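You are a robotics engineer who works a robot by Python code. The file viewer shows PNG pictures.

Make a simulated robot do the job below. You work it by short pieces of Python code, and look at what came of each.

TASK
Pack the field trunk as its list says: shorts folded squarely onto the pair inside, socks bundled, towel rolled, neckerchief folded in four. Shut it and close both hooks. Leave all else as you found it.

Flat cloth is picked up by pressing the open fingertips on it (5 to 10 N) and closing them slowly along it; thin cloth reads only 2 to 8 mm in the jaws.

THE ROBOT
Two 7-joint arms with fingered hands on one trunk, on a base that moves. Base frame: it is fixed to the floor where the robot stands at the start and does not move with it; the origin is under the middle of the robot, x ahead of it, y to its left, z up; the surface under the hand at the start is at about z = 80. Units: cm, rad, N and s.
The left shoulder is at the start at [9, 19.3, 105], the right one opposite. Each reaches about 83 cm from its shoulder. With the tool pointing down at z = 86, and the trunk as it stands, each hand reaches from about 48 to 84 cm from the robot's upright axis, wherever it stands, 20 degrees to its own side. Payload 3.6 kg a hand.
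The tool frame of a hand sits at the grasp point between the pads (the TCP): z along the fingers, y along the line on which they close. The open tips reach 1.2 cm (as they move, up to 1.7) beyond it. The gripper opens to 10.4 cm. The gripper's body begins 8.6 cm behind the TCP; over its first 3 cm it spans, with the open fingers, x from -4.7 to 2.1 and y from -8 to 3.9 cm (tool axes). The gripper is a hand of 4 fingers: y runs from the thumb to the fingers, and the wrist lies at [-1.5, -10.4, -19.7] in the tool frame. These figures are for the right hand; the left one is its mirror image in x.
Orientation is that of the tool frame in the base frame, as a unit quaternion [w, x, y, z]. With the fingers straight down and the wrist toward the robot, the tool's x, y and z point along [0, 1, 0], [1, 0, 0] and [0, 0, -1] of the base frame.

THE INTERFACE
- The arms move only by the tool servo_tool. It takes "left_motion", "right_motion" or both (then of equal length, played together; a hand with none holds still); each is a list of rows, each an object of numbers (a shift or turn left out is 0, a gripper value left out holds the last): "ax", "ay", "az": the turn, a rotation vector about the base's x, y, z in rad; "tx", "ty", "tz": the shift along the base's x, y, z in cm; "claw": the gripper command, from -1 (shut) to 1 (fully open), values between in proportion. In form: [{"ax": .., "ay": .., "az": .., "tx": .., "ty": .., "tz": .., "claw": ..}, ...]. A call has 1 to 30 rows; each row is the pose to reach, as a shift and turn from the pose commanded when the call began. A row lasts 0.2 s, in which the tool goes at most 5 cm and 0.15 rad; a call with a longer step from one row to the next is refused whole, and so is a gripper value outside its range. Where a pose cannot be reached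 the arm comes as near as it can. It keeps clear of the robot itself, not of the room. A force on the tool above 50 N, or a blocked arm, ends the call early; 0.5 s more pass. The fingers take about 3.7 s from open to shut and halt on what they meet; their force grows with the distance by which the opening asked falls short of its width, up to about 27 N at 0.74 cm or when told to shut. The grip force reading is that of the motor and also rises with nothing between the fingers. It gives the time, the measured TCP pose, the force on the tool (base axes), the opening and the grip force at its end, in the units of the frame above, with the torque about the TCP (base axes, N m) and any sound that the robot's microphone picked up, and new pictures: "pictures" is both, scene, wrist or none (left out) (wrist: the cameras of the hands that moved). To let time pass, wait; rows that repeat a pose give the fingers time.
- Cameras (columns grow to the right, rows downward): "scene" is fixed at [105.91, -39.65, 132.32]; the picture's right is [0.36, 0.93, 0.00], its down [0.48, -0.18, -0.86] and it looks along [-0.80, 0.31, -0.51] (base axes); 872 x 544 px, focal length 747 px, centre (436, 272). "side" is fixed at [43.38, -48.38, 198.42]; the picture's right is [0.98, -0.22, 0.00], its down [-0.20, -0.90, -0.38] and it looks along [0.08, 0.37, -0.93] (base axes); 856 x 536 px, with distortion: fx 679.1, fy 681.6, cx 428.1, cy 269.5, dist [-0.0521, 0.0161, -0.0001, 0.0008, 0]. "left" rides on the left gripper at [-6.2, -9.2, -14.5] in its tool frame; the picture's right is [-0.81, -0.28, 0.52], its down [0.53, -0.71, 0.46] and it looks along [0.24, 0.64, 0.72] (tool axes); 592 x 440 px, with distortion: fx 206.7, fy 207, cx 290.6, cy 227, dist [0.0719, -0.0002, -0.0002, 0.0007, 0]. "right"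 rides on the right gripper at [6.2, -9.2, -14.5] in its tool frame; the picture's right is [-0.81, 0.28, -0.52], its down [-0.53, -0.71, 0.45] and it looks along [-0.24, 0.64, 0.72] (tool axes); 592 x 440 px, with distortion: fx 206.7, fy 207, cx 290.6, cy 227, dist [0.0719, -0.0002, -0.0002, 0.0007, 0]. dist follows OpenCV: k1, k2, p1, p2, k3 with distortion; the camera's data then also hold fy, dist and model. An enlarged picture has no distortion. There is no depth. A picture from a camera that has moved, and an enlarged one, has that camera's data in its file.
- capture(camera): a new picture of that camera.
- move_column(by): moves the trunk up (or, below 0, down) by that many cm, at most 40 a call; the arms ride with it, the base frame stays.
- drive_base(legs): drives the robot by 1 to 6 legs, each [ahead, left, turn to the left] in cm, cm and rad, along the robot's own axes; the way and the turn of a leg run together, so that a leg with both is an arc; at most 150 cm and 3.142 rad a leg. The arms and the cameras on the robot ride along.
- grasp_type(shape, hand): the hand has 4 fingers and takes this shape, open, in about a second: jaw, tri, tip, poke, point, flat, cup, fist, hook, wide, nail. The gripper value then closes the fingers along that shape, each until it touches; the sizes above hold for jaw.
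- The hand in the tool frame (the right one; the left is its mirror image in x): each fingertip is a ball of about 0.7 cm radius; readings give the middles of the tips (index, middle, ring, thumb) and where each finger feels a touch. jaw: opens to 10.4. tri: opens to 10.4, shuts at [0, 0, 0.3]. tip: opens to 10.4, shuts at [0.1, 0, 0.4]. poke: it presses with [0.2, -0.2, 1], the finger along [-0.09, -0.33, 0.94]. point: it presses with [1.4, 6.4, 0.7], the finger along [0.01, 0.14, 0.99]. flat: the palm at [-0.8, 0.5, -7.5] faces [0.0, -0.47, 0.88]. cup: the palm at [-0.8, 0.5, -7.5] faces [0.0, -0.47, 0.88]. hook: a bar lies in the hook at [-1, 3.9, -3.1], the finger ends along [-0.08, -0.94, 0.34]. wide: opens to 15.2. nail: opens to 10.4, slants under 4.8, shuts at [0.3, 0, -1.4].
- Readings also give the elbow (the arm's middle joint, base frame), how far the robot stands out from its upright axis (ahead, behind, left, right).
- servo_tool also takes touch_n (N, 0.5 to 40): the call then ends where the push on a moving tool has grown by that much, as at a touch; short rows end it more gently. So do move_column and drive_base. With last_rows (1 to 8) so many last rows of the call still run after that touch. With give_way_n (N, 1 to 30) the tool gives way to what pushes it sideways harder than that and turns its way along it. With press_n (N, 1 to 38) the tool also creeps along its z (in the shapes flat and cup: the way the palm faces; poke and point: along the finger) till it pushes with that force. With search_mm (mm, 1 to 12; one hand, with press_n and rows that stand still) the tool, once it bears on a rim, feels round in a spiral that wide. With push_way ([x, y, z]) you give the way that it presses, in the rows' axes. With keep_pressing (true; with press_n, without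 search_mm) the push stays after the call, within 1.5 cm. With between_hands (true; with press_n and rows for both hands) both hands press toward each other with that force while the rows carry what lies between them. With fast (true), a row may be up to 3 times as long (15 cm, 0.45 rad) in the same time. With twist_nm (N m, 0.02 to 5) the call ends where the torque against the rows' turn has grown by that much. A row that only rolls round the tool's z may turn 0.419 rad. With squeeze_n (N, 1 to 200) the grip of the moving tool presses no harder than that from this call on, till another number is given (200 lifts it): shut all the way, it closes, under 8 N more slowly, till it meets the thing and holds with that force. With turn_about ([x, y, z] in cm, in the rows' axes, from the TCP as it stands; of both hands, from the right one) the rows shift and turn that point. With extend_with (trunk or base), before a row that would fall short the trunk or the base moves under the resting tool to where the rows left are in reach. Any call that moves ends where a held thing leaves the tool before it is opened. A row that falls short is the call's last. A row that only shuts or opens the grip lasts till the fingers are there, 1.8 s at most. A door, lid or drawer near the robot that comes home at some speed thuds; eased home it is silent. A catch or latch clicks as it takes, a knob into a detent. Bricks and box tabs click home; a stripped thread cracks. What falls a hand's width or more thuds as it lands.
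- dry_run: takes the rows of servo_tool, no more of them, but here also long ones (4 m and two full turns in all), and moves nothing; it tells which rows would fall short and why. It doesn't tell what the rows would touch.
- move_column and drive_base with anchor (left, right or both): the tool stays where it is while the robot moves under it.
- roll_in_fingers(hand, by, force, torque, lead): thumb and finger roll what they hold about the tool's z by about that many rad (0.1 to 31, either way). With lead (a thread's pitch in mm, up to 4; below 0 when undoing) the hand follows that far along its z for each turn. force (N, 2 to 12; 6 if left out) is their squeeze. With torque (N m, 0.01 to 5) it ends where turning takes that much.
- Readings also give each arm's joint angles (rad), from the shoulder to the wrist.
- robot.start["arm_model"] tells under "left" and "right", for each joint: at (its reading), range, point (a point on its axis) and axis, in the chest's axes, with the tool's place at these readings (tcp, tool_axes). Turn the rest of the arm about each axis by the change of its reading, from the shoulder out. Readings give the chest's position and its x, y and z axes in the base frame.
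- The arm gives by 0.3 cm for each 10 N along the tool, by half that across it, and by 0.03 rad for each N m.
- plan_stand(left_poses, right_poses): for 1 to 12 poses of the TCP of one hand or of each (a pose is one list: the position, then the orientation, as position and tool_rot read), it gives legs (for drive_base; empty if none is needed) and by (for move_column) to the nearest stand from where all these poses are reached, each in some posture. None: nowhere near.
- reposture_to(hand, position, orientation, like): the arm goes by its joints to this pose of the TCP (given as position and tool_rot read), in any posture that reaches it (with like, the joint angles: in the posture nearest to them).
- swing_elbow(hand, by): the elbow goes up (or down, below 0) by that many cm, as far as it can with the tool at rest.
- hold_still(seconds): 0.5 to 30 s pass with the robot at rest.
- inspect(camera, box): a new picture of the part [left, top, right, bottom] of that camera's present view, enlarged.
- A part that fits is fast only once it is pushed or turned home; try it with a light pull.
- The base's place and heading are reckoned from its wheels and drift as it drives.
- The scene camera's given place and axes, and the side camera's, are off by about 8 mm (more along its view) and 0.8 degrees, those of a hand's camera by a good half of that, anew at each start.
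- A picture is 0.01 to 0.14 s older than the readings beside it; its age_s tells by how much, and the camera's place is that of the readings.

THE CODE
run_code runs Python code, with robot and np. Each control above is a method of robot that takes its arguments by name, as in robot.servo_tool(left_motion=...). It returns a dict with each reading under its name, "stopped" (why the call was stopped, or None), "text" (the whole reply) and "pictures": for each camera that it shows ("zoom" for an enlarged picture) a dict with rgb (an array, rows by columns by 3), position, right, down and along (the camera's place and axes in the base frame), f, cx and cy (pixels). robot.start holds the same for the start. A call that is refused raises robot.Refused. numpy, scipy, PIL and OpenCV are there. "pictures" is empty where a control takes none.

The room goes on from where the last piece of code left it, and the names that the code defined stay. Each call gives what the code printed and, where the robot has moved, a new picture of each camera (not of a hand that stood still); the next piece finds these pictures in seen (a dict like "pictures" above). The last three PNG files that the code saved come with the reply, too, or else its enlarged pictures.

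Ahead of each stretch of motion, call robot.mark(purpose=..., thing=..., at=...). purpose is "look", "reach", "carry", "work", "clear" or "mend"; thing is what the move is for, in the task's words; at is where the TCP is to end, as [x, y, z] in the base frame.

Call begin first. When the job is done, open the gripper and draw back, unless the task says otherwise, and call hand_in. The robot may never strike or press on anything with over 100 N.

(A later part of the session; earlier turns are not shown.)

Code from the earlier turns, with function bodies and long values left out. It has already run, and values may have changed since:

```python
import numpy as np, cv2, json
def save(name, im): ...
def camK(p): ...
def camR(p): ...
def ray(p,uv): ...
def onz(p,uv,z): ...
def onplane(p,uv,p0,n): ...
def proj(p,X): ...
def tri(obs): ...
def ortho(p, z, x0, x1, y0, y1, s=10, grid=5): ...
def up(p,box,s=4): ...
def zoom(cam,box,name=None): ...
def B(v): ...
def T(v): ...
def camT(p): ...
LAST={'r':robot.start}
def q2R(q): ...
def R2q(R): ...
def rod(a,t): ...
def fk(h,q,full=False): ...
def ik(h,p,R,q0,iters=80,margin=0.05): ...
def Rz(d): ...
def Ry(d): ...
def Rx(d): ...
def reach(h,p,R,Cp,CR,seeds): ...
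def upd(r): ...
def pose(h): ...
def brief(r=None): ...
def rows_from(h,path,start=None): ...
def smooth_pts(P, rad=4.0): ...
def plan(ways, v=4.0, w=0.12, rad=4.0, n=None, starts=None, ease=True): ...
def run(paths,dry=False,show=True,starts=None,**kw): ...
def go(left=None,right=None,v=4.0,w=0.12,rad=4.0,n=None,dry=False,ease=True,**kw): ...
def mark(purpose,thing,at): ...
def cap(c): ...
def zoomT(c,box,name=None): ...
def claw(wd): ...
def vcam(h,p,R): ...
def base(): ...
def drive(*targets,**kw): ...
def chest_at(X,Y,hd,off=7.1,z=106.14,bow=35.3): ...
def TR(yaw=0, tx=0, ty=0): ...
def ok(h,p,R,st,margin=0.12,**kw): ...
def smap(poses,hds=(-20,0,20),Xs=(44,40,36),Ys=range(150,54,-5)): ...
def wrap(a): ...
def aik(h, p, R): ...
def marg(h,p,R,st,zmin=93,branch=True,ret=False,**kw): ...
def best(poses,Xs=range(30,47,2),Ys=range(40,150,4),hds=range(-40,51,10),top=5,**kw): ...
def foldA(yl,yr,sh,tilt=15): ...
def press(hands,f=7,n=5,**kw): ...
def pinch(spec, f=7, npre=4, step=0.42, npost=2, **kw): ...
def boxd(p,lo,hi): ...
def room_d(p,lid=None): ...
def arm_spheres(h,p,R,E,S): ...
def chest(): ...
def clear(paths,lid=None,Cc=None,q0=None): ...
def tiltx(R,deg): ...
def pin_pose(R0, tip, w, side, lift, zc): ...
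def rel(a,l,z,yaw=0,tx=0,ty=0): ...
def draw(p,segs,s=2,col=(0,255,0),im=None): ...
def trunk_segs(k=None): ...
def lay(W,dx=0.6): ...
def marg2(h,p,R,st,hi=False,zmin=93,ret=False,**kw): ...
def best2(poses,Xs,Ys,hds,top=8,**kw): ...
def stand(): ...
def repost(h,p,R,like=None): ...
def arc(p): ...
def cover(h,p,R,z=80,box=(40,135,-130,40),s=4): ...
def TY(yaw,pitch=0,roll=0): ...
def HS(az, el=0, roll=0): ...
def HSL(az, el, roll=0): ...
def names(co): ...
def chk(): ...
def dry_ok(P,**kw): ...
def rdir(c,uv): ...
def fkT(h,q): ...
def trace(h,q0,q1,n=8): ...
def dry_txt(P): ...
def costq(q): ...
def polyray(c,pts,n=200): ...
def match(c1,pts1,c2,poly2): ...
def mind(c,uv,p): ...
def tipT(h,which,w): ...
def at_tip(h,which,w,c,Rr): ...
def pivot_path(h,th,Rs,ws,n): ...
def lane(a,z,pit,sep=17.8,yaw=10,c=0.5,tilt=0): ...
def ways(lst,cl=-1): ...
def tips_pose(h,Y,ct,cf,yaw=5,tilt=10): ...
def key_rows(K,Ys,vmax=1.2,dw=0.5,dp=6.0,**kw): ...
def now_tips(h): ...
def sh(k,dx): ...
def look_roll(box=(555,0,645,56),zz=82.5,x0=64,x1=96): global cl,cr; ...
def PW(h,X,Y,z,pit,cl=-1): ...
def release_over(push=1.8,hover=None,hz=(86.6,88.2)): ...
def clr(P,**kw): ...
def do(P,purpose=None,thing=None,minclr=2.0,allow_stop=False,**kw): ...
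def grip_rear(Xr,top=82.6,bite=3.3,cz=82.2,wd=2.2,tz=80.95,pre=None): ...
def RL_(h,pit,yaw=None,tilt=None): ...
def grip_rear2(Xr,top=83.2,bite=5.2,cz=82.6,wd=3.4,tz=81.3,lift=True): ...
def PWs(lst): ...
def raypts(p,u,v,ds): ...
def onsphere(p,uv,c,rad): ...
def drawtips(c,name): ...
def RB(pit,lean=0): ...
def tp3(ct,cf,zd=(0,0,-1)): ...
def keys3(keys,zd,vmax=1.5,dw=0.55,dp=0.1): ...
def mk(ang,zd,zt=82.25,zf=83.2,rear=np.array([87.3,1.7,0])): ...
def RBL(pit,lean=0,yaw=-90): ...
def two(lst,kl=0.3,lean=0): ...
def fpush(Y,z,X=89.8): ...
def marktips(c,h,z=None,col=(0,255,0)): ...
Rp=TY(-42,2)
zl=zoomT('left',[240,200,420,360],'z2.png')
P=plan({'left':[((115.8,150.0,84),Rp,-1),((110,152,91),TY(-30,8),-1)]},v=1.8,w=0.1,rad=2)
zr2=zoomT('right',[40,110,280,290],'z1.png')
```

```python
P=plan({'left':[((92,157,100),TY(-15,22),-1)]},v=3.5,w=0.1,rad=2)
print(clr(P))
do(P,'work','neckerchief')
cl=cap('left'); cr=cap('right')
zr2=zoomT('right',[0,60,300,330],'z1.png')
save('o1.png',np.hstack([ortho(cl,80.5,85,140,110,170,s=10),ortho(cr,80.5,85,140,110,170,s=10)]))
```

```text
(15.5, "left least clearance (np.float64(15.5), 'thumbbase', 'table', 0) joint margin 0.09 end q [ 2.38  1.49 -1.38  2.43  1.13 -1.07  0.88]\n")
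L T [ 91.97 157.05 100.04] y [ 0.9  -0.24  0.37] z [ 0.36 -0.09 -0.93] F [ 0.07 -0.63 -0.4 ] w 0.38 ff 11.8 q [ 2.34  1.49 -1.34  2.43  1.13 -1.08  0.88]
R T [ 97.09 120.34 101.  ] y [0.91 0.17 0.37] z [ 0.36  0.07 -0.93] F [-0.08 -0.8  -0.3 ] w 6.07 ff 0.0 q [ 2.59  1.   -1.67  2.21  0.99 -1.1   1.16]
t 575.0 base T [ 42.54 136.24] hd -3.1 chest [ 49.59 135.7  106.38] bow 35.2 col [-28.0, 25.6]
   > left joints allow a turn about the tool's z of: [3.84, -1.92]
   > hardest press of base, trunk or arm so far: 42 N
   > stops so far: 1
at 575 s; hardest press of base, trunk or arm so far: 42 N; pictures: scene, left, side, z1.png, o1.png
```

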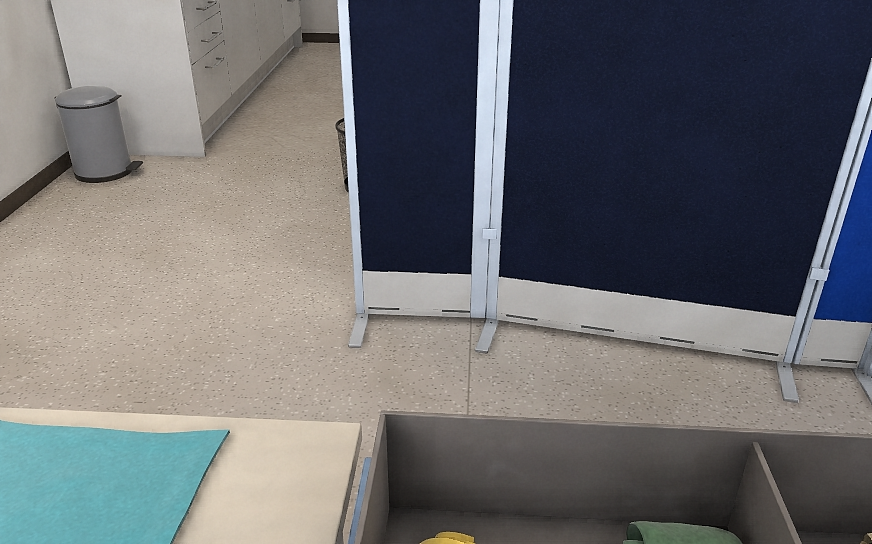

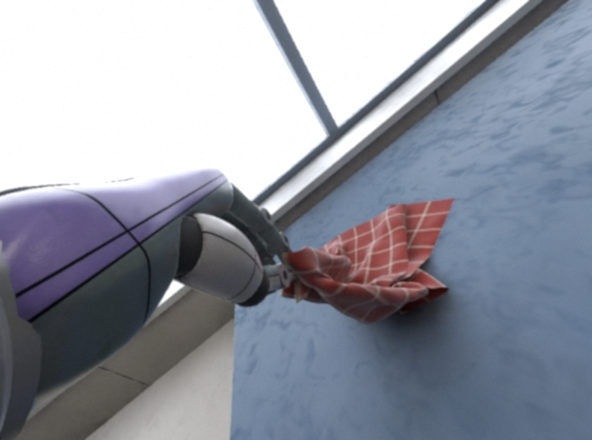

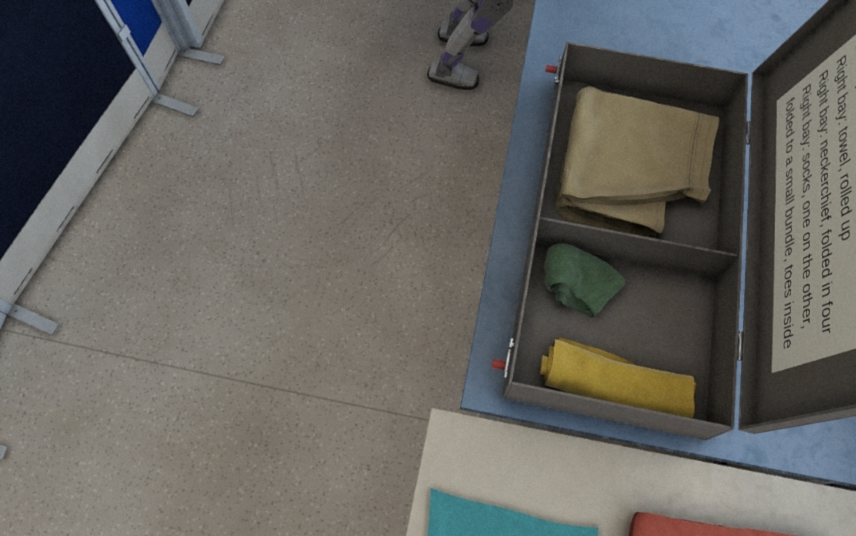

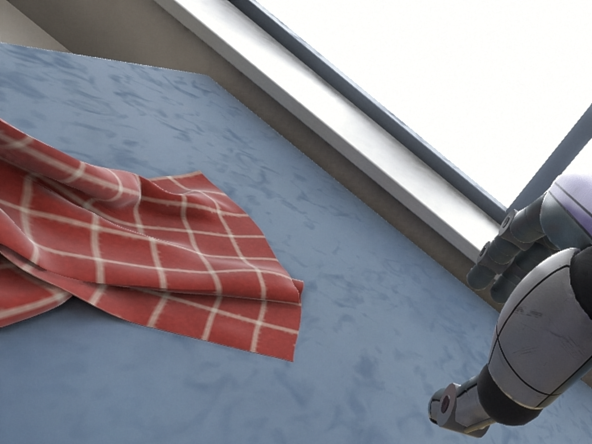

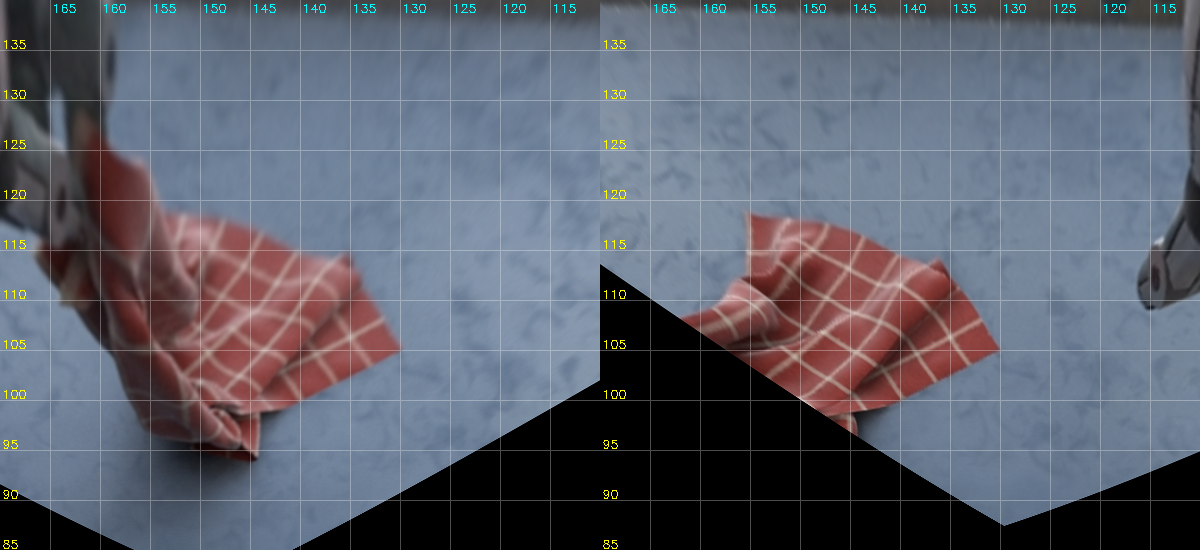

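```python
print([marg2('left',p_,TY(y_,pt),stand()) for p_,y_,pt in [((88,162,84.5),-15,5),((86,163,84.5),-15,0),((88,162,84.5),-25,-5)]])
P=plan({'left':[((89,160,91),TY(-17,10),-1),((87.5,162,84.0),TY(-20,0),-1)]},v=3.0,w=0.1,rad=3)
p_,R_,_=P['left'][-1]
P['left']+=[(p_,R_,claw(1.5)),(p_+np.array([0,0,0.5]),R_,claw(2.5)),(p_+np.array([0,0,1.5]),R_,claw(3.2))]
A=plan({'left':[((90,162,92),TY(-15,6),claw(3.4)),((104,158,96),TY(-5,8),claw(3.4))]},v=3.6,w=0.1,rad=3,starts={'left':P['left'][-1][:2]})
P['left']+=A['left']
P['right']=plan({'right':[((96,127,95),TY(-12,8),claw(3.4))]},n=len(P['left']))['right']
print(len(P['left']),clr(P))
do(P,'work','neckerchief')
cl=cap('left'); cr=cap('right')
save('o1.png',np.hstack([ortho(cl,80.3,80,130,115,175,s=10),ortho(cr,80.3,80,130,115,175,s=10)]))
```

```text
[0.11, 0.1, 0.25]
20 (8.1, "left least clearance (np.float64(8.1), 'knuck', 'table', 7) joint margin 0.08 end q [ 2.29  1.09 -1.42  1.88  1.14 -1.23  0.82]\nright least clearance (np.float64(19.2), 'knuck', 'table', 19) joint margin 0.3 end q [ 2.55  0.58 -1.71  2.07  1.08 -1.54  1.66]\n")
L T [103.98 157.94  95.94] y [ 0.99 -0.09  0.14] z [ 0.14 -0.01 -0.99] F [-0.19 -0.31 -0.4 ] w 3.19 ff 0.0 q [ 2.33  1.09 -1.47  1.88  1.15 -1.21  0.82]
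R T [ 95.99 127.05  94.99] y [ 0.97 -0.2   0.14] z [ 0.14 -0.03 -0.99] F [-0.52 -0.79 -0.2 ] w 3.38 ff 0.2 q [ 2.54  0.58 -1.7   2.07  1.08 -1.55  1.66]
t 579.8 base T [ 42.53 136.24] hd -3.1 chest [ 49.62 135.69 106.23] bow 35.3 col [-28.0, 25.6]
   > left joints allow a turn about the tool's z of: [2.269, -2.793]
   > right joints allow a turn about the tool's z of: [2.094, -4.014]
   > hardest press of base, trunk or arm so far: 42 N
   > stops so far: 1
at 580 s; hardest press of base, trunk or arm so far: 42 N; pictures: scene, right, left, side, o1.png
```

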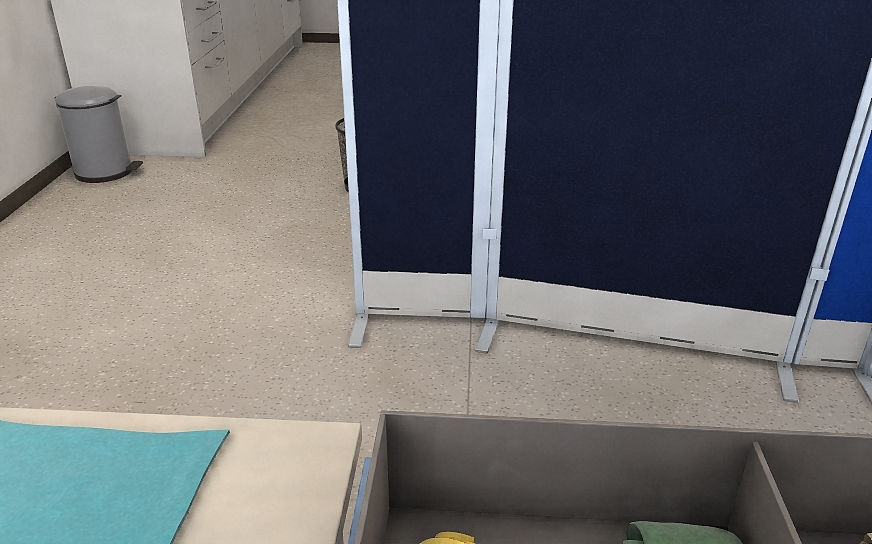

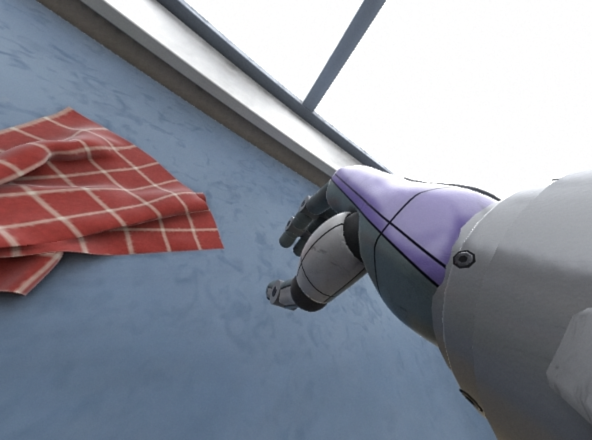

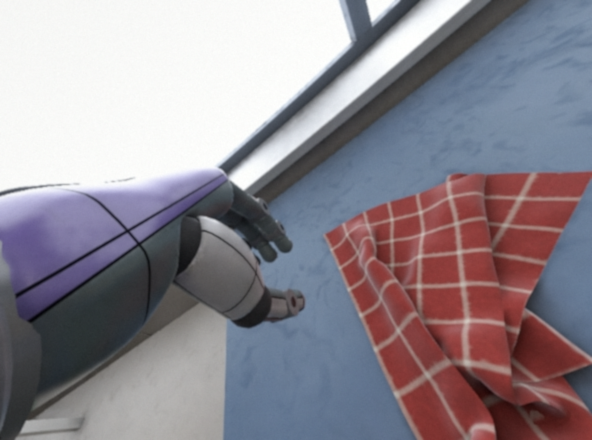

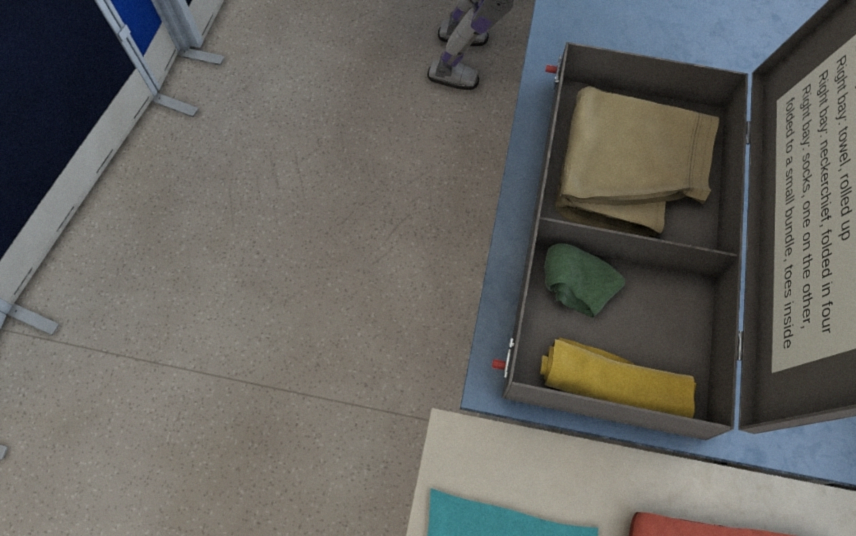

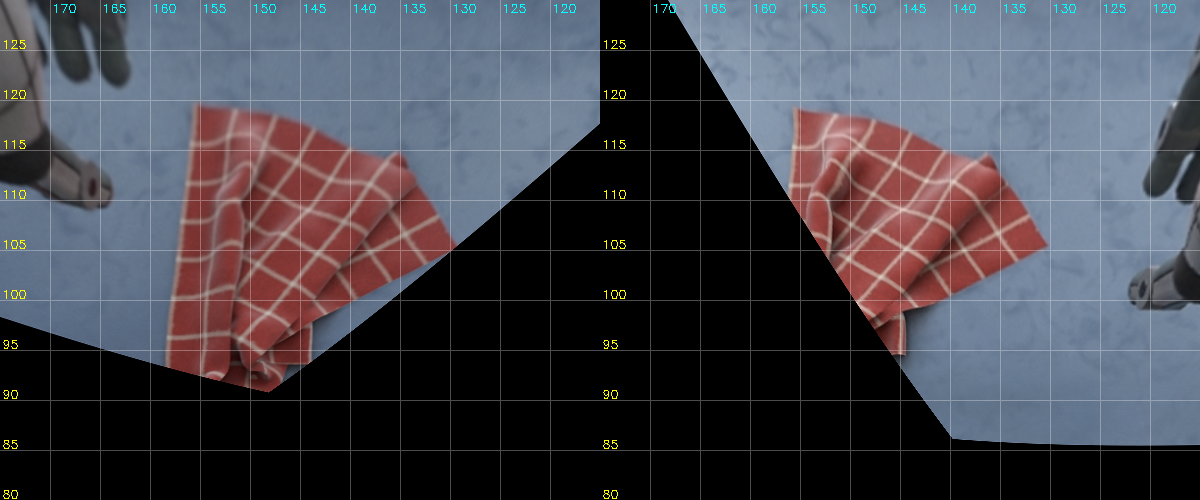

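```python
RDc=TY(-60,2)
print(marg2('right',(105.5,133.7,81.3),RDc,stand()))
P=plan({'right':[((104,132.5,89),TY(-50,3),claw(3.1)),((105.5,133.7,84.5),RDc,claw(3.1))],'left':[((107,161,95),TY(-10,6),claw(3.1)),((111,163,93),TY(-12,4),claw(3.1))]},v=3.2,w=0.12,rad=3)
print(len(P['right']),clr(P))
do(P,'reach','neckerchief')
cr=cap('right')
zr=zoomT('right',[170,220,350,380],'z1.png'); save('z1.png',marktips(zr,'right',80.2))
```

```text
0.32
10 (8.6, "right least clearance (np.float64(8.6), 'knuck', 'table', 9) joint margin 0.23 end q [ 2.28 -0.07 -1.78  1.03  1.16 -1.76  2.05]\nleft least clearance (np.float64(17.2), 'knuck', 'table', 9) joint margin 0.64 end q [ 2.27  0.98 -1.47  1.42  1.37 -1.06  0.33]\n")
L T [111.01 163.01  93.05] y [ 0.98 -0.2   0.07] z [ 0.07 -0.02 -1.  ] F [-0.2  -0.53 -0.4 ] w 3.1 ff 0.1 q [ 2.25  0.98 -1.45  1.42  1.36 -1.06  0.34]
R T [105.48 133.65  84.53] y [ 0.5  -0.87  0.03] z [ 0.01 -0.03 -1.  ] F [-1.09 -0.5   0.  ] w 3.19 ff 0.0 q [ 2.24 -0.07 -1.73  1.02  1.11 -1.79  2.03]
t 582.3 base T [ 42.54 136.24] hd -3.1 chest [ 49.59 135.7  106.37] bow 35.2 col [-28.0, 25.6]
   > left joints allow a turn about the tool's z of: [1.047, -2.094]
   > right joints allow a turn about the tool's z of: [0.349, -2.793]
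   > hardest press of base, trunk or arm so far: 42 N
   > stops so far: 1
at 582 s; hardest press of base, trunk or arm so far: 42 N; pictures: scene, right, left, side, z1.png
```

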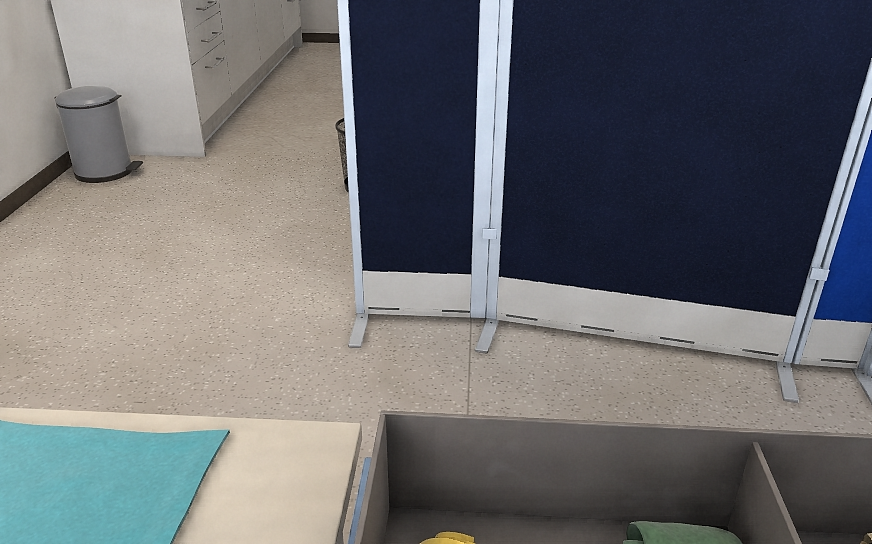

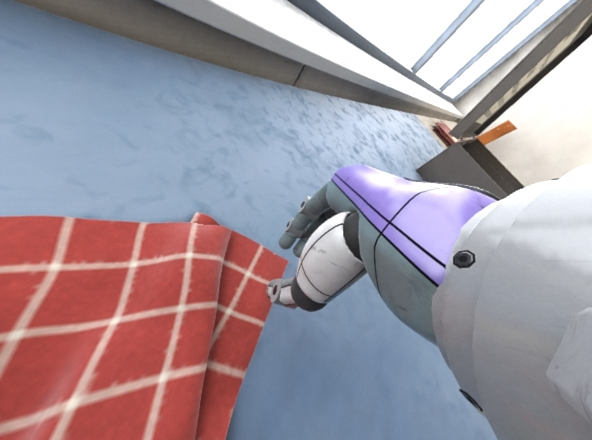

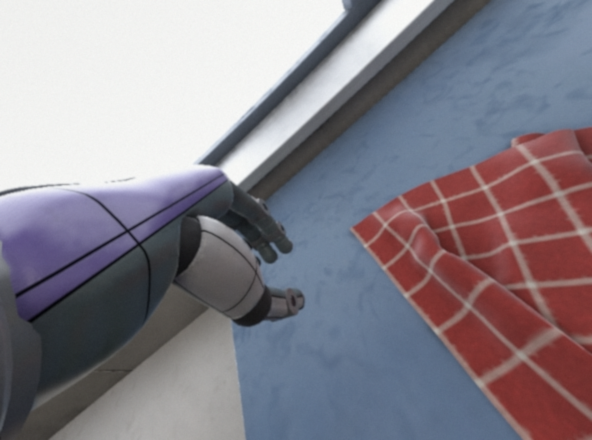

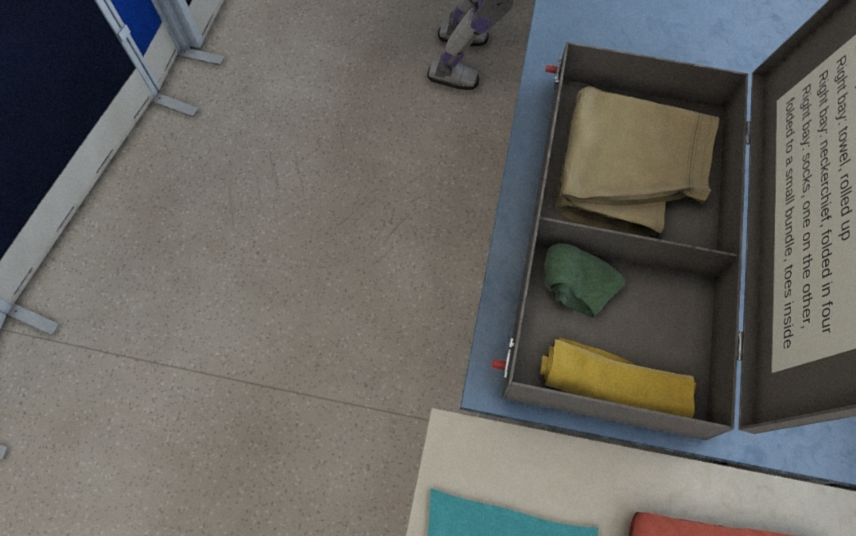

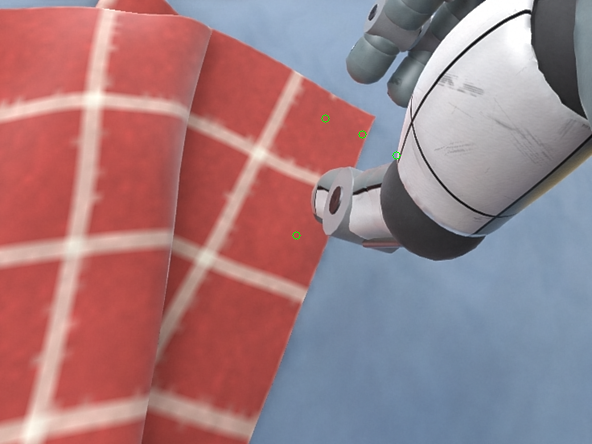

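```python
P=plan({'right':[((105.85,133.85,81.7),RDc,claw(3.1))]},v=1.6,w=0.1)
do(P,'reach','neckerchief')
pinch({'right':0},f=4,npre=4,squeeze_n=7.5)
print(np.round(LAST['r']['right_fingertips'],2))
zr=zoomT('right',[190,200,350,340],'z1.png')
```

```text
L T [111.03 163.    93.03] y [ 0.98 -0.21  0.07] z [ 0.07 -0.02 -1.  ] F [ 0.07 -0.63 -0.6 ] w 3.1 ff 0.2 q [ 2.25  0.98 -1.45  1.42  1.36 -1.06  0.33]
R T [105.84 133.83  81.67] y [ 0.5  -0.87  0.04] z [ 0.02 -0.03 -1.  ] F [-1.18 -0.31  0.3 ] w 3.19 ff 0.0 q [ 2.17 -0.08 -1.7   0.99  1.02 -1.77  2.04]
t 583.1 base T [ 42.54 136.24] hd -3.1 chest [ 49.61 135.7  106.31] bow 35.3 col [-28.0, 25.6]
   > right joints allow a turn about the tool's z of: [0.349, -2.793]
   > hardest press of base, trunk or arm so far: 42 N
   > stops so far: 1
L T [111.01 163.03  93.03] y [ 0.98 -0.21  0.07] z [ 0.07 -0.02 -1.  ] F [-0.28 -0.35 -0.4 ] w 3.1 ff 0.1 q [ 2.25  0.98 -1.45  1.42  1.36 -1.06  0.33]
R T [105.85 133.85  81.08] y [ 0.5  -0.87  0.04] z [ 0.02 -0.03 -1.  ] F [-1.51 -0.79  3.7 ] w 1.1 ff 7.4 q [ 2.15 -0.08 -1.7   0.99  1.01 -1.77  2.04]
t 587.2 base T [ 42.54 136.24] hd -3.1 chest [ 49.58 135.69 106.31] bow 35.2 col [-28.0, 25.6]
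   > right joints allow a turn about the tool's z of: [0.349, -2.793]
   > hardest press of base, trunk or arm so far: 42 N
   > stops so far: 1
[[ 0.53  1.    0.34]
 [-1.14  1.22  0.25]
 [-2.72  0.93 -0.01]
 [-0.01 -0.55  0.12]]
at 588 s; hardest press of base, trunk or arm so far: 42 N; pictures: scene, right, side, z1.png
```

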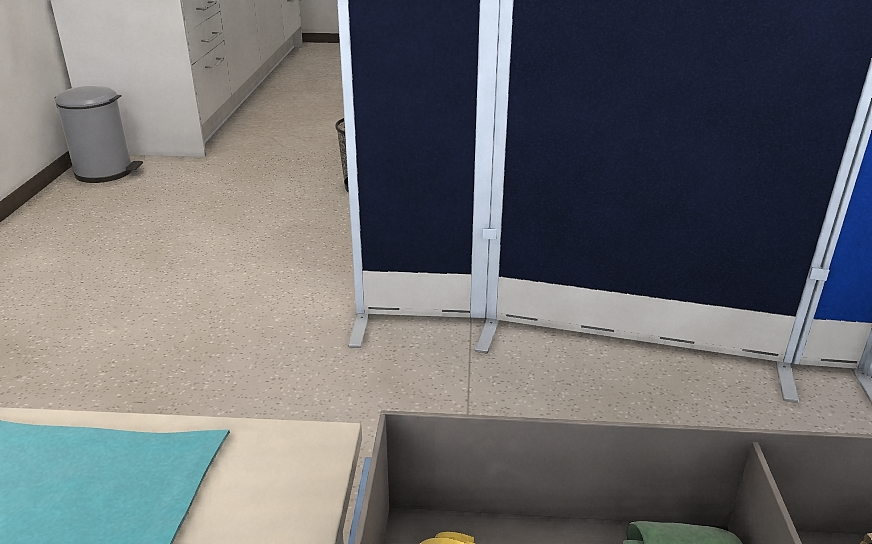

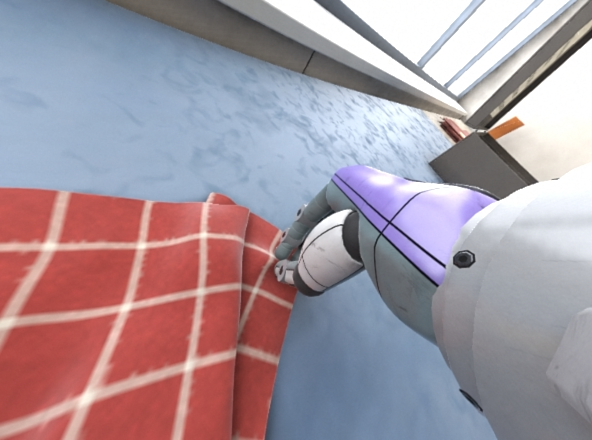

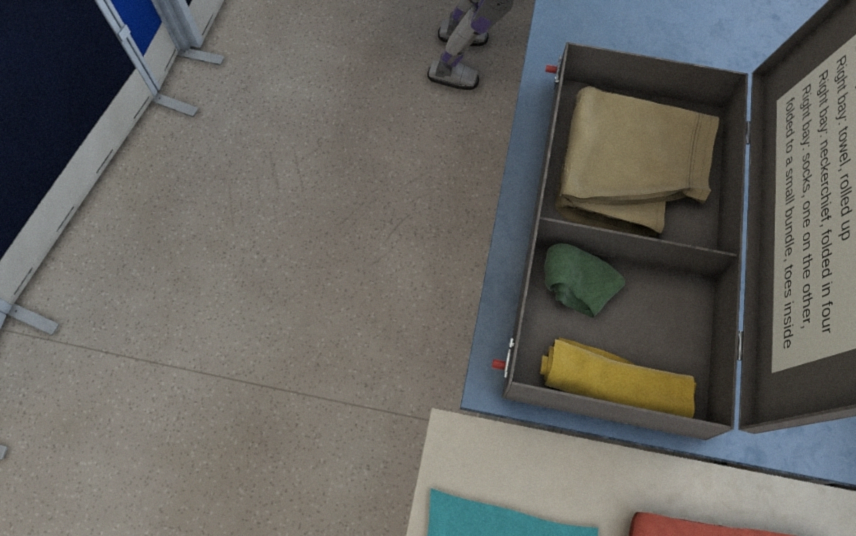

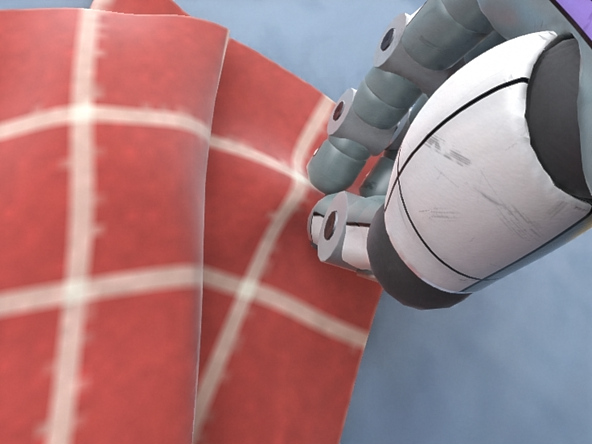

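```python
cl=cap('left'); cr=cap('right')
print(proj(cl,pose('right')[0]))
print(onz(zr,(305,180),80.2),onz(zr,(250,290),80.2),onz(zr,(365,343),80.2))
save('o1.png',ortho(cr,80.2,98,116,126,144,s=36,grid=2))
```

```text
[[669.87 140.37]]
[107.53 134.14  80.2 ] [105.99 137.36  80.2 ] [103.17 135.5   80.2 ]
at 588 s; hardest press of base, trunk or arm so far: 42 N; pictures: o1.png
```

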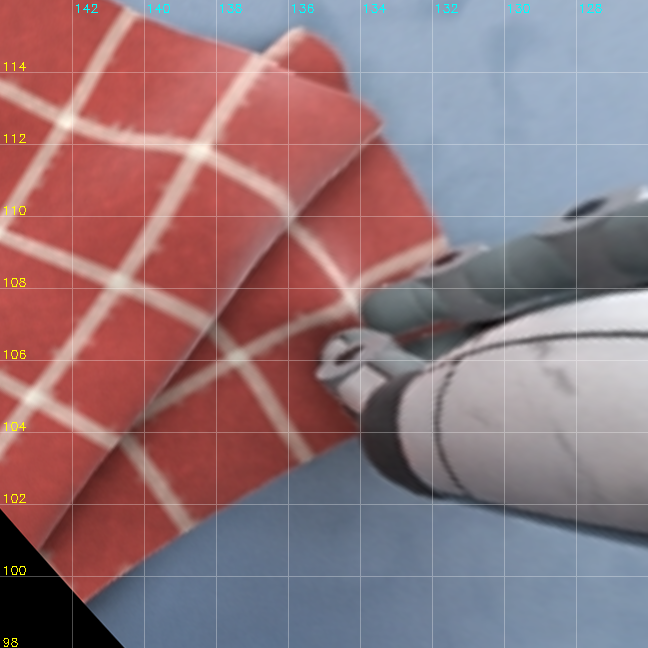

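```python
p,Rr=pose('right')
P={'right':[(p+np.array([0,0,0.7]),Rr,-1),(p+np.array([0,0,1.5]),Rr,-1),(p+np.array([0,0,2.2]),Rr,-1)]}
do(P,'work','neckerchief',squeeze_n=10)
print(np.round(LAST['r']['right_fingertips'],2))
zr=zoomT('right',[190,200,350,340],'z1.png')
```

```text
STOPPED: stopped in row 3 (right hand): the held thing left the tool; the commanded pose is now the measured one
L T [111.03 163.03  93.02] y [ 0.98 -0.21  0.07] z [ 0.07 -0.02 -1.  ] F [-0.11 -0.49 -0.5 ] w 3.1 ff 0.2 q [ 2.25  0.98 -1.45  1.42  1.36 -1.06  0.33]
R T [105.87 133.87  83.1 ] y [ 0.5  -0.87  0.04] z [ 0.02 -0.03 -1.  ] F [-1.28 -0.8   0.1 ] w 0.0 ff 2.9 q [ 2.19 -0.08 -1.68  1.    1.02 -1.8   2.02]
t 588.7 base T [ 42.54 136.24] hd -3.1 chest [ 49.61 135.7  106.31] bow 35.3 col [-28.0, 25.6]
   > right joints allow a turn about the tool's z of: [0.349, -2.793]
   > hardest press of base, trunk or arm so far: 42 N
   > stops so far: 1
   > stopped in row 3 (right hand): the held thing left the tool; the commanded pose is now the measured one
Traceback (most recent call last):
  File "code233", line 3, in <module>
    do(P,'work','neckerchief',squeeze_n=10)
    ~~^^^^^^^^^^^^^^^^^^^^^^^^^^^^^^^^^^^^^
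  File "code177", line 22, in do
    if s and not allow_stop and 'touch_n' not in kw: raise RuntimeError('stopped: '+str(s))
                                                     ^^^^^^^^^^^^^^^^^^^^^^^^^^^^^^^^^^^^^^
RuntimeError: stopped: stopped in row 3 (right hand): the held thing left the tool; the commanded pose is now the measured one
at 589 s; hardest press of base, trunk or arm so far: 42 N; pictures: scene, right, side
```

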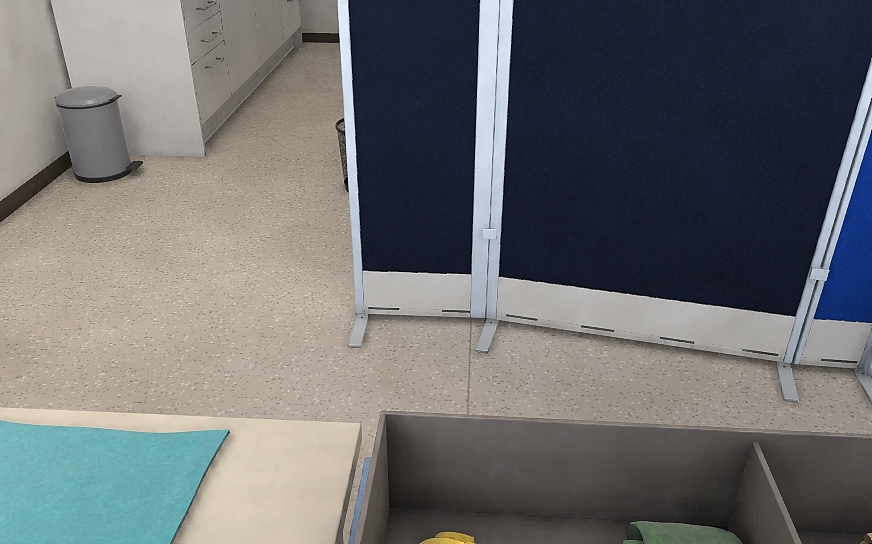

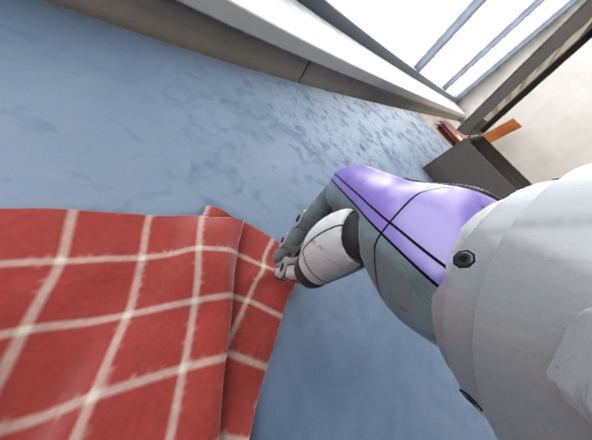

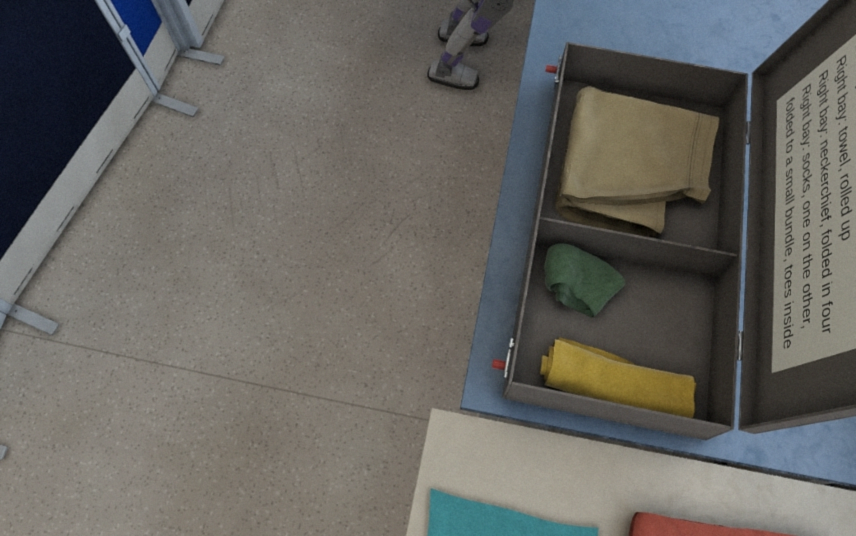

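```python
e1=np.array([0.88,0.47,0]); e2=np.array([-0.46,0.89,0]); Dc=np.array([105.35,130.3,0])
c=Dc+2.6*e1+(0.9+3.0)*e2; print(c)
RDc=TY(-61,1.5)
p,Rr=pose('right')
P={'right':[]}
for s,w in zip(np.linspace(0,1,9)[1:],np.linspace(0.8,4.6,8)):
    P['right'].append((p+(np.array([c[0],c[1],82.6])-p)*s,RDc,claw(w)))
P['right']+=[(np.array([c[0],c[1],81.6]),RDc,claw(4.6))]
do(P,'mend','neckerchief')
zr=zoomT('right',[190,200,370,360],'z1.png')
def pinch_open(hs,w1,f=8,npre=4,step=0.3,s=0,**kw):
    mot={}; w0=max(LAST['r'][h+'_gripper_width'] for h in hs); n=int(np.ceil(abs(w0-w1)/step))
    for h in hs:
        p,Rr=pose(h); w=LAST['r'][h+'_gripper_width']; y=Rr[:,1].copy(); y[2]=0; y/=np.linalg.norm(y)
        rows=[dict(tx=0.)]*npre
        for x in np.linspace(w,w1,n+1)[1:]:
            d=B(y*s*(w-x)/2); rows=rows+[dict(tx=float(d[0]),ty=float(d[1]),claw=float(claw(x)))]
        mot[h+'_motion']=rows
    r=upd(robot.servo_tool(**mot,press_n=f,**kw)); brief(r); return r
pinch_open(['right'],1.0,f=8,npre=4,step=0.33,squeeze_n=200)
print(np.round(LAST['r']['right_fingertips'],2))
zr=zoomT('right',[190,200,370,360],'z2.png')
```

```text
[105.84 134.99   0.  ]
L T [111.04 163.01  93.01] y [ 0.98 -0.21  0.07] z [ 0.07 -0.02 -1.  ] F [-0.36 -0.17 -1.  ] w 3.1 ff 0.1 q [ 2.25  0.98 -1.45  1.42  1.36 -1.06  0.33]
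R T [105.81 134.98  81.59] y [ 0.48 -0.87  0.02] z [ 0.01 -0.02 -1.  ] F [-1.08 -0.27  0.  ] w 4.56 ff 0.0 q [ 2.15 -0.12 -1.67  0.93  1.   -1.78  2.02]
t 590.9 base T [ 42.54 136.24] hd -3.1 chest [ 49.63 135.69 106.31] bow 35.3 col [-28.0, 25.6]
   > right joints allow a turn about the tool's z of: [0.349, -2.793]
   > hardest press of base, trunk or arm so far: 42 N
   > stops so far: 1
L T [110.97 163.02  93.06] y [ 0.98 -0.21  0.07] z [ 0.07 -0.02 -1.  ] F [-0.15 -0.4  -0.9 ] w 3.1 ff 0.1 q [ 2.25  0.98 -1.45  1.42  1.36 -1.06  0.33]
R T [105.91 134.99  81.16] y [ 0.48 -0.88  0.03] z [ 0.02 -0.02 -1.  ] F [-1.32 -0.49  9.6 ] w 0.96 ff 4.4 q [ 2.14 -0.13 -1.67  0.91  0.99 -1.77  2.02]
t 597.4 base T [ 42.54 136.24] hd -3.1 chest [ 49.54 135.69 106.31] bow 35.2 col [-28.0, 25.6]
   > right joints allow a turn about the tool's z of: [0.349, -2.793]
   > hardest press of base, trunk or arm so far: 42 N
   > stops so far: 1
[[ 0.59  1.07  0.38]
 [-1.08  1.11  0.31]
 [-2.64  1.05  0.11]
 [-0.05 -0.91  0.25]]
at 598 s; hardest press of base, trunk or arm so far: 42 N; pictures: scene, right, side, z1.png, z2.png
```

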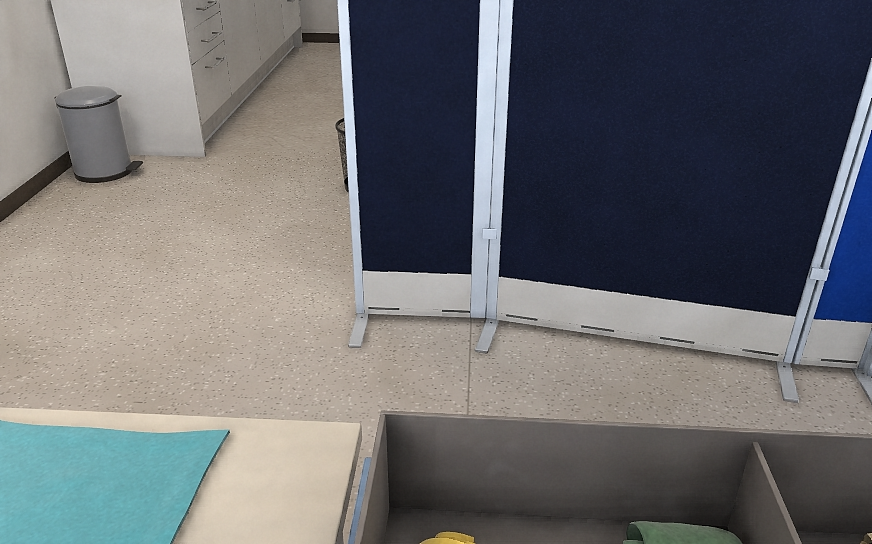

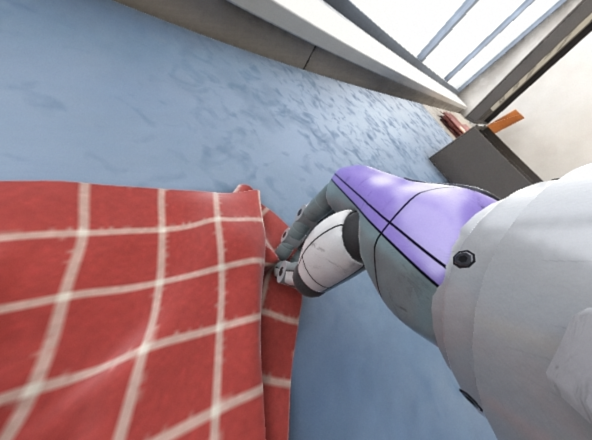

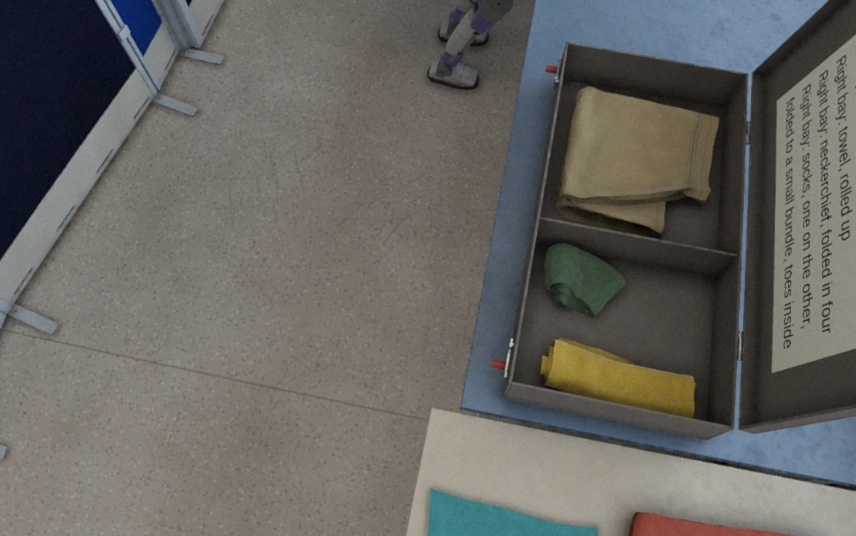

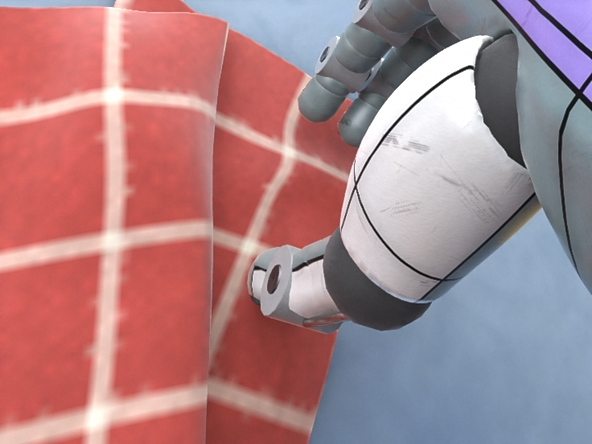

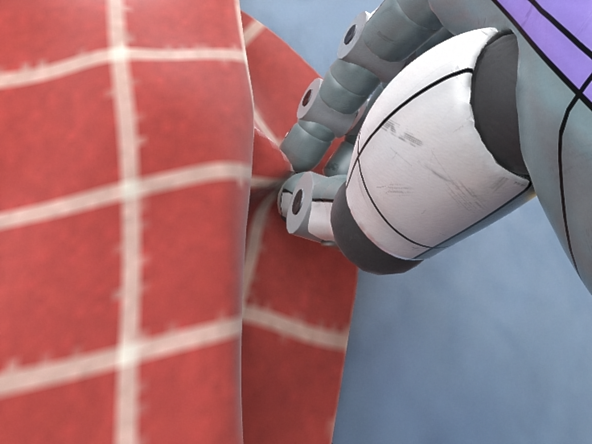

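```python
r=upd(robot.servo_tool(right_motion=[dict(claw=-1)]*3,press_n=5,squeeze_n=14)); brief(r)
print(np.round(LAST['r']['right_fingertips'],2))
p,Rr=pose('right')
P=plan({'right':[(p+np.array([0,-0.3,3]),Rr,-1)]},v=1.2)
do(P,'work','neckerchief',allow_stop=True)
print(np.round(LAST['r']['right_fingertips'],2))
zr=zoomT('right',[190,200,370,360],'z2.png')
```

```text
L T [111.   163.02  93.05] y [ 0.98 -0.21  0.07] z [ 0.07 -0.02 -1.  ] F [-0.11 -0.49 -0.9 ] w 3.1 ff 0.0 q [ 2.25  0.98 -1.45  1.42  1.36 -1.06  0.33]
R T [105.81 134.98  81.04] y [ 0.48 -0.87  0.03] z [ 0.02 -0.02 -1.  ] F [-1.9  -0.64  4.9 ] w 0.65 ff 13.9 q [ 2.14 -0.13 -1.67  0.92  0.99 -1.78  2.03]
t 598.7 base T [ 42.52 136.25] hd -3.1 chest [ 49.57 135.69 106.3 ] bow 35.2 col [-28.0, 25.6]
   > right joints allow a turn about the tool's z of: [0.349, -2.793]
   > hardest press of base, trunk or arm so far: 42 N
   > stops so far: 1
[[ 0.6   0.74  0.31]
 [-1.09  0.59  0.14]
 [-2.72  0.58  0.11]
 [ 0.04 -0.01 -0.07]]
STOPPED: stopped in row 4 (right hand): the held thing left the tool; the commanded pose is now the measured one
L T [111.02 163.02  93.03] y [ 0.98 -0.21  0.07] z [ 0.07 -0.02 -1.  ] F [-0.24 -0.44 -0.7 ] w 3.1 ff 0.1 q [ 2.25  0.98 -1.45  1.42  1.36 -1.06  0.33]
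R T [105.83 134.74  83.26] y [ 0.48 -0.87  0.02] z [ 0.01 -0.02 -1.  ] F [-1.22 -0.22  0.3 ] w 0.0 ff 1.7 q [ 2.17 -0.11 -1.64  0.94  1.   -1.81  2.01]
t 599.8 base T [ 42.54 136.24] hd -3.1 chest [ 49.61 135.69 106.3 ] bow 35.2 col [-28.0, 25.6]
   > right joints allow a turn about the tool's z of: [0.349, -2.793]
   > hardest press of base, trunk or arm so far: 42 N
   > stops so far: 1
   > stopped in row 4 (right hand): the held thing left the tool; the commanded pose is now the measured one
[[ 0.57  0.68  0.45]
 [-1.1   0.59  0.3 ]
 [-2.7   0.03  0.09]
 [ 0.04 -0.57  0.28]]
at 600 s; hardest press of base, trunk or arm so far: 42 N; pictures: scene, right, side, z2.png
```

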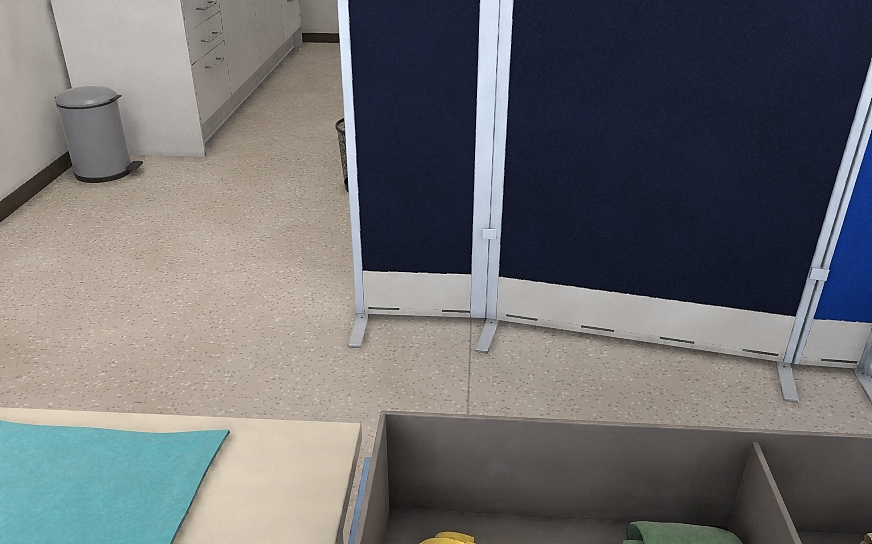

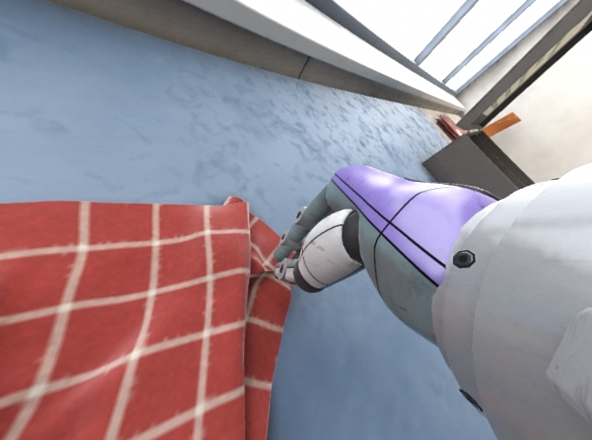

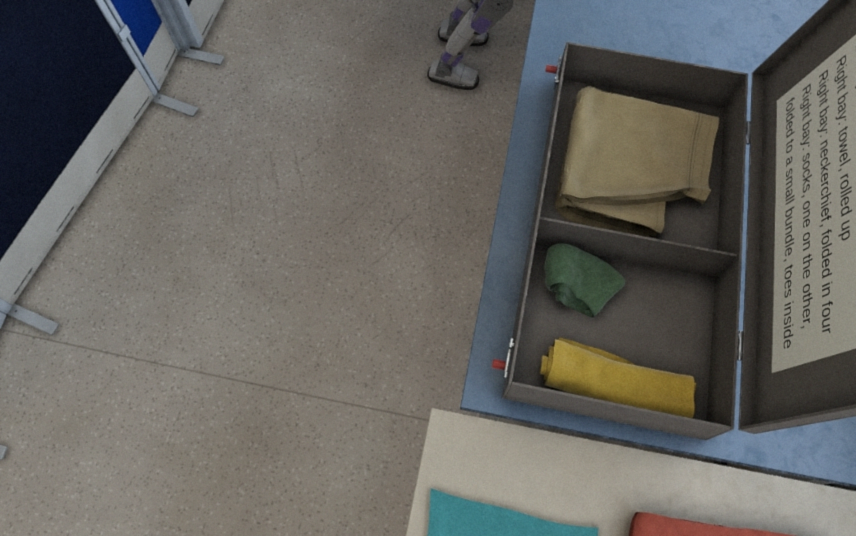

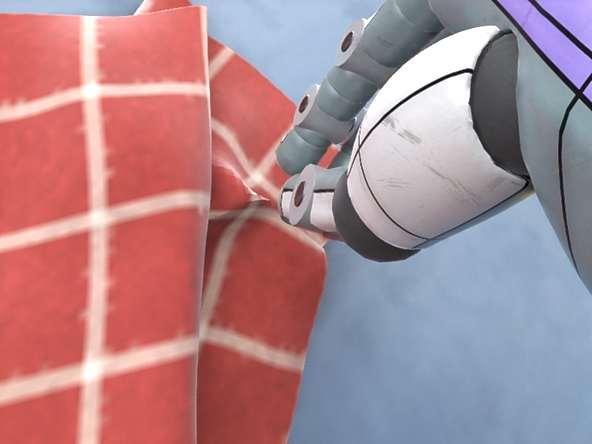

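```python
p,Rr=pose('right')
P={'right':[(p+np.array([0,0,1.8*s]),Rr,claw(w)) for s,w in zip(np.linspace(0,1,8)[1:],np.linspace(1.0,4.6,7))]}
do(P,'mend','neckerchief')
cr=cap('right')
zr=zoomT('right',[200,220,330,340],'z2.png')
save('o1.png',ortho(cr,80.3,98,116,126,144,s=36,grid=2))
```

```text
L T [111.03 163.03  93.02] y [ 0.98 -0.21  0.07] z [ 0.07 -0.02 -1.  ] F [-0.01 -0.22 -0.8 ] w 3.1 ff 0.1 q [ 2.25  0.98 -1.45  1.42  1.36 -1.06  0.33]
R T [105.82 134.73  85.05] y [ 0.48 -0.87  0.02] z [ 0.01 -0.02 -1.  ] F [-1.27 -0.58  0.  ] w 4.27 ff 0.0 q [ 2.2  -0.11 -1.62  0.95  1.01 -1.84  1.99]
t 601.7 base T [ 42.54 136.24] hd -3.1 chest [ 49.61 135.7  106.3 ] bow 35.3 col [-28.0, 25.6]
   > right joints allow a turn about the tool's z of: [0.349, -2.793]
   > hardest press of base, trunk or arm so far: 42 N
   > stops so far: 1
at 602 s; hardest press of base, trunk or arm so far: 42 N; pictures: scene, right, side, z2.png, o1.png
```

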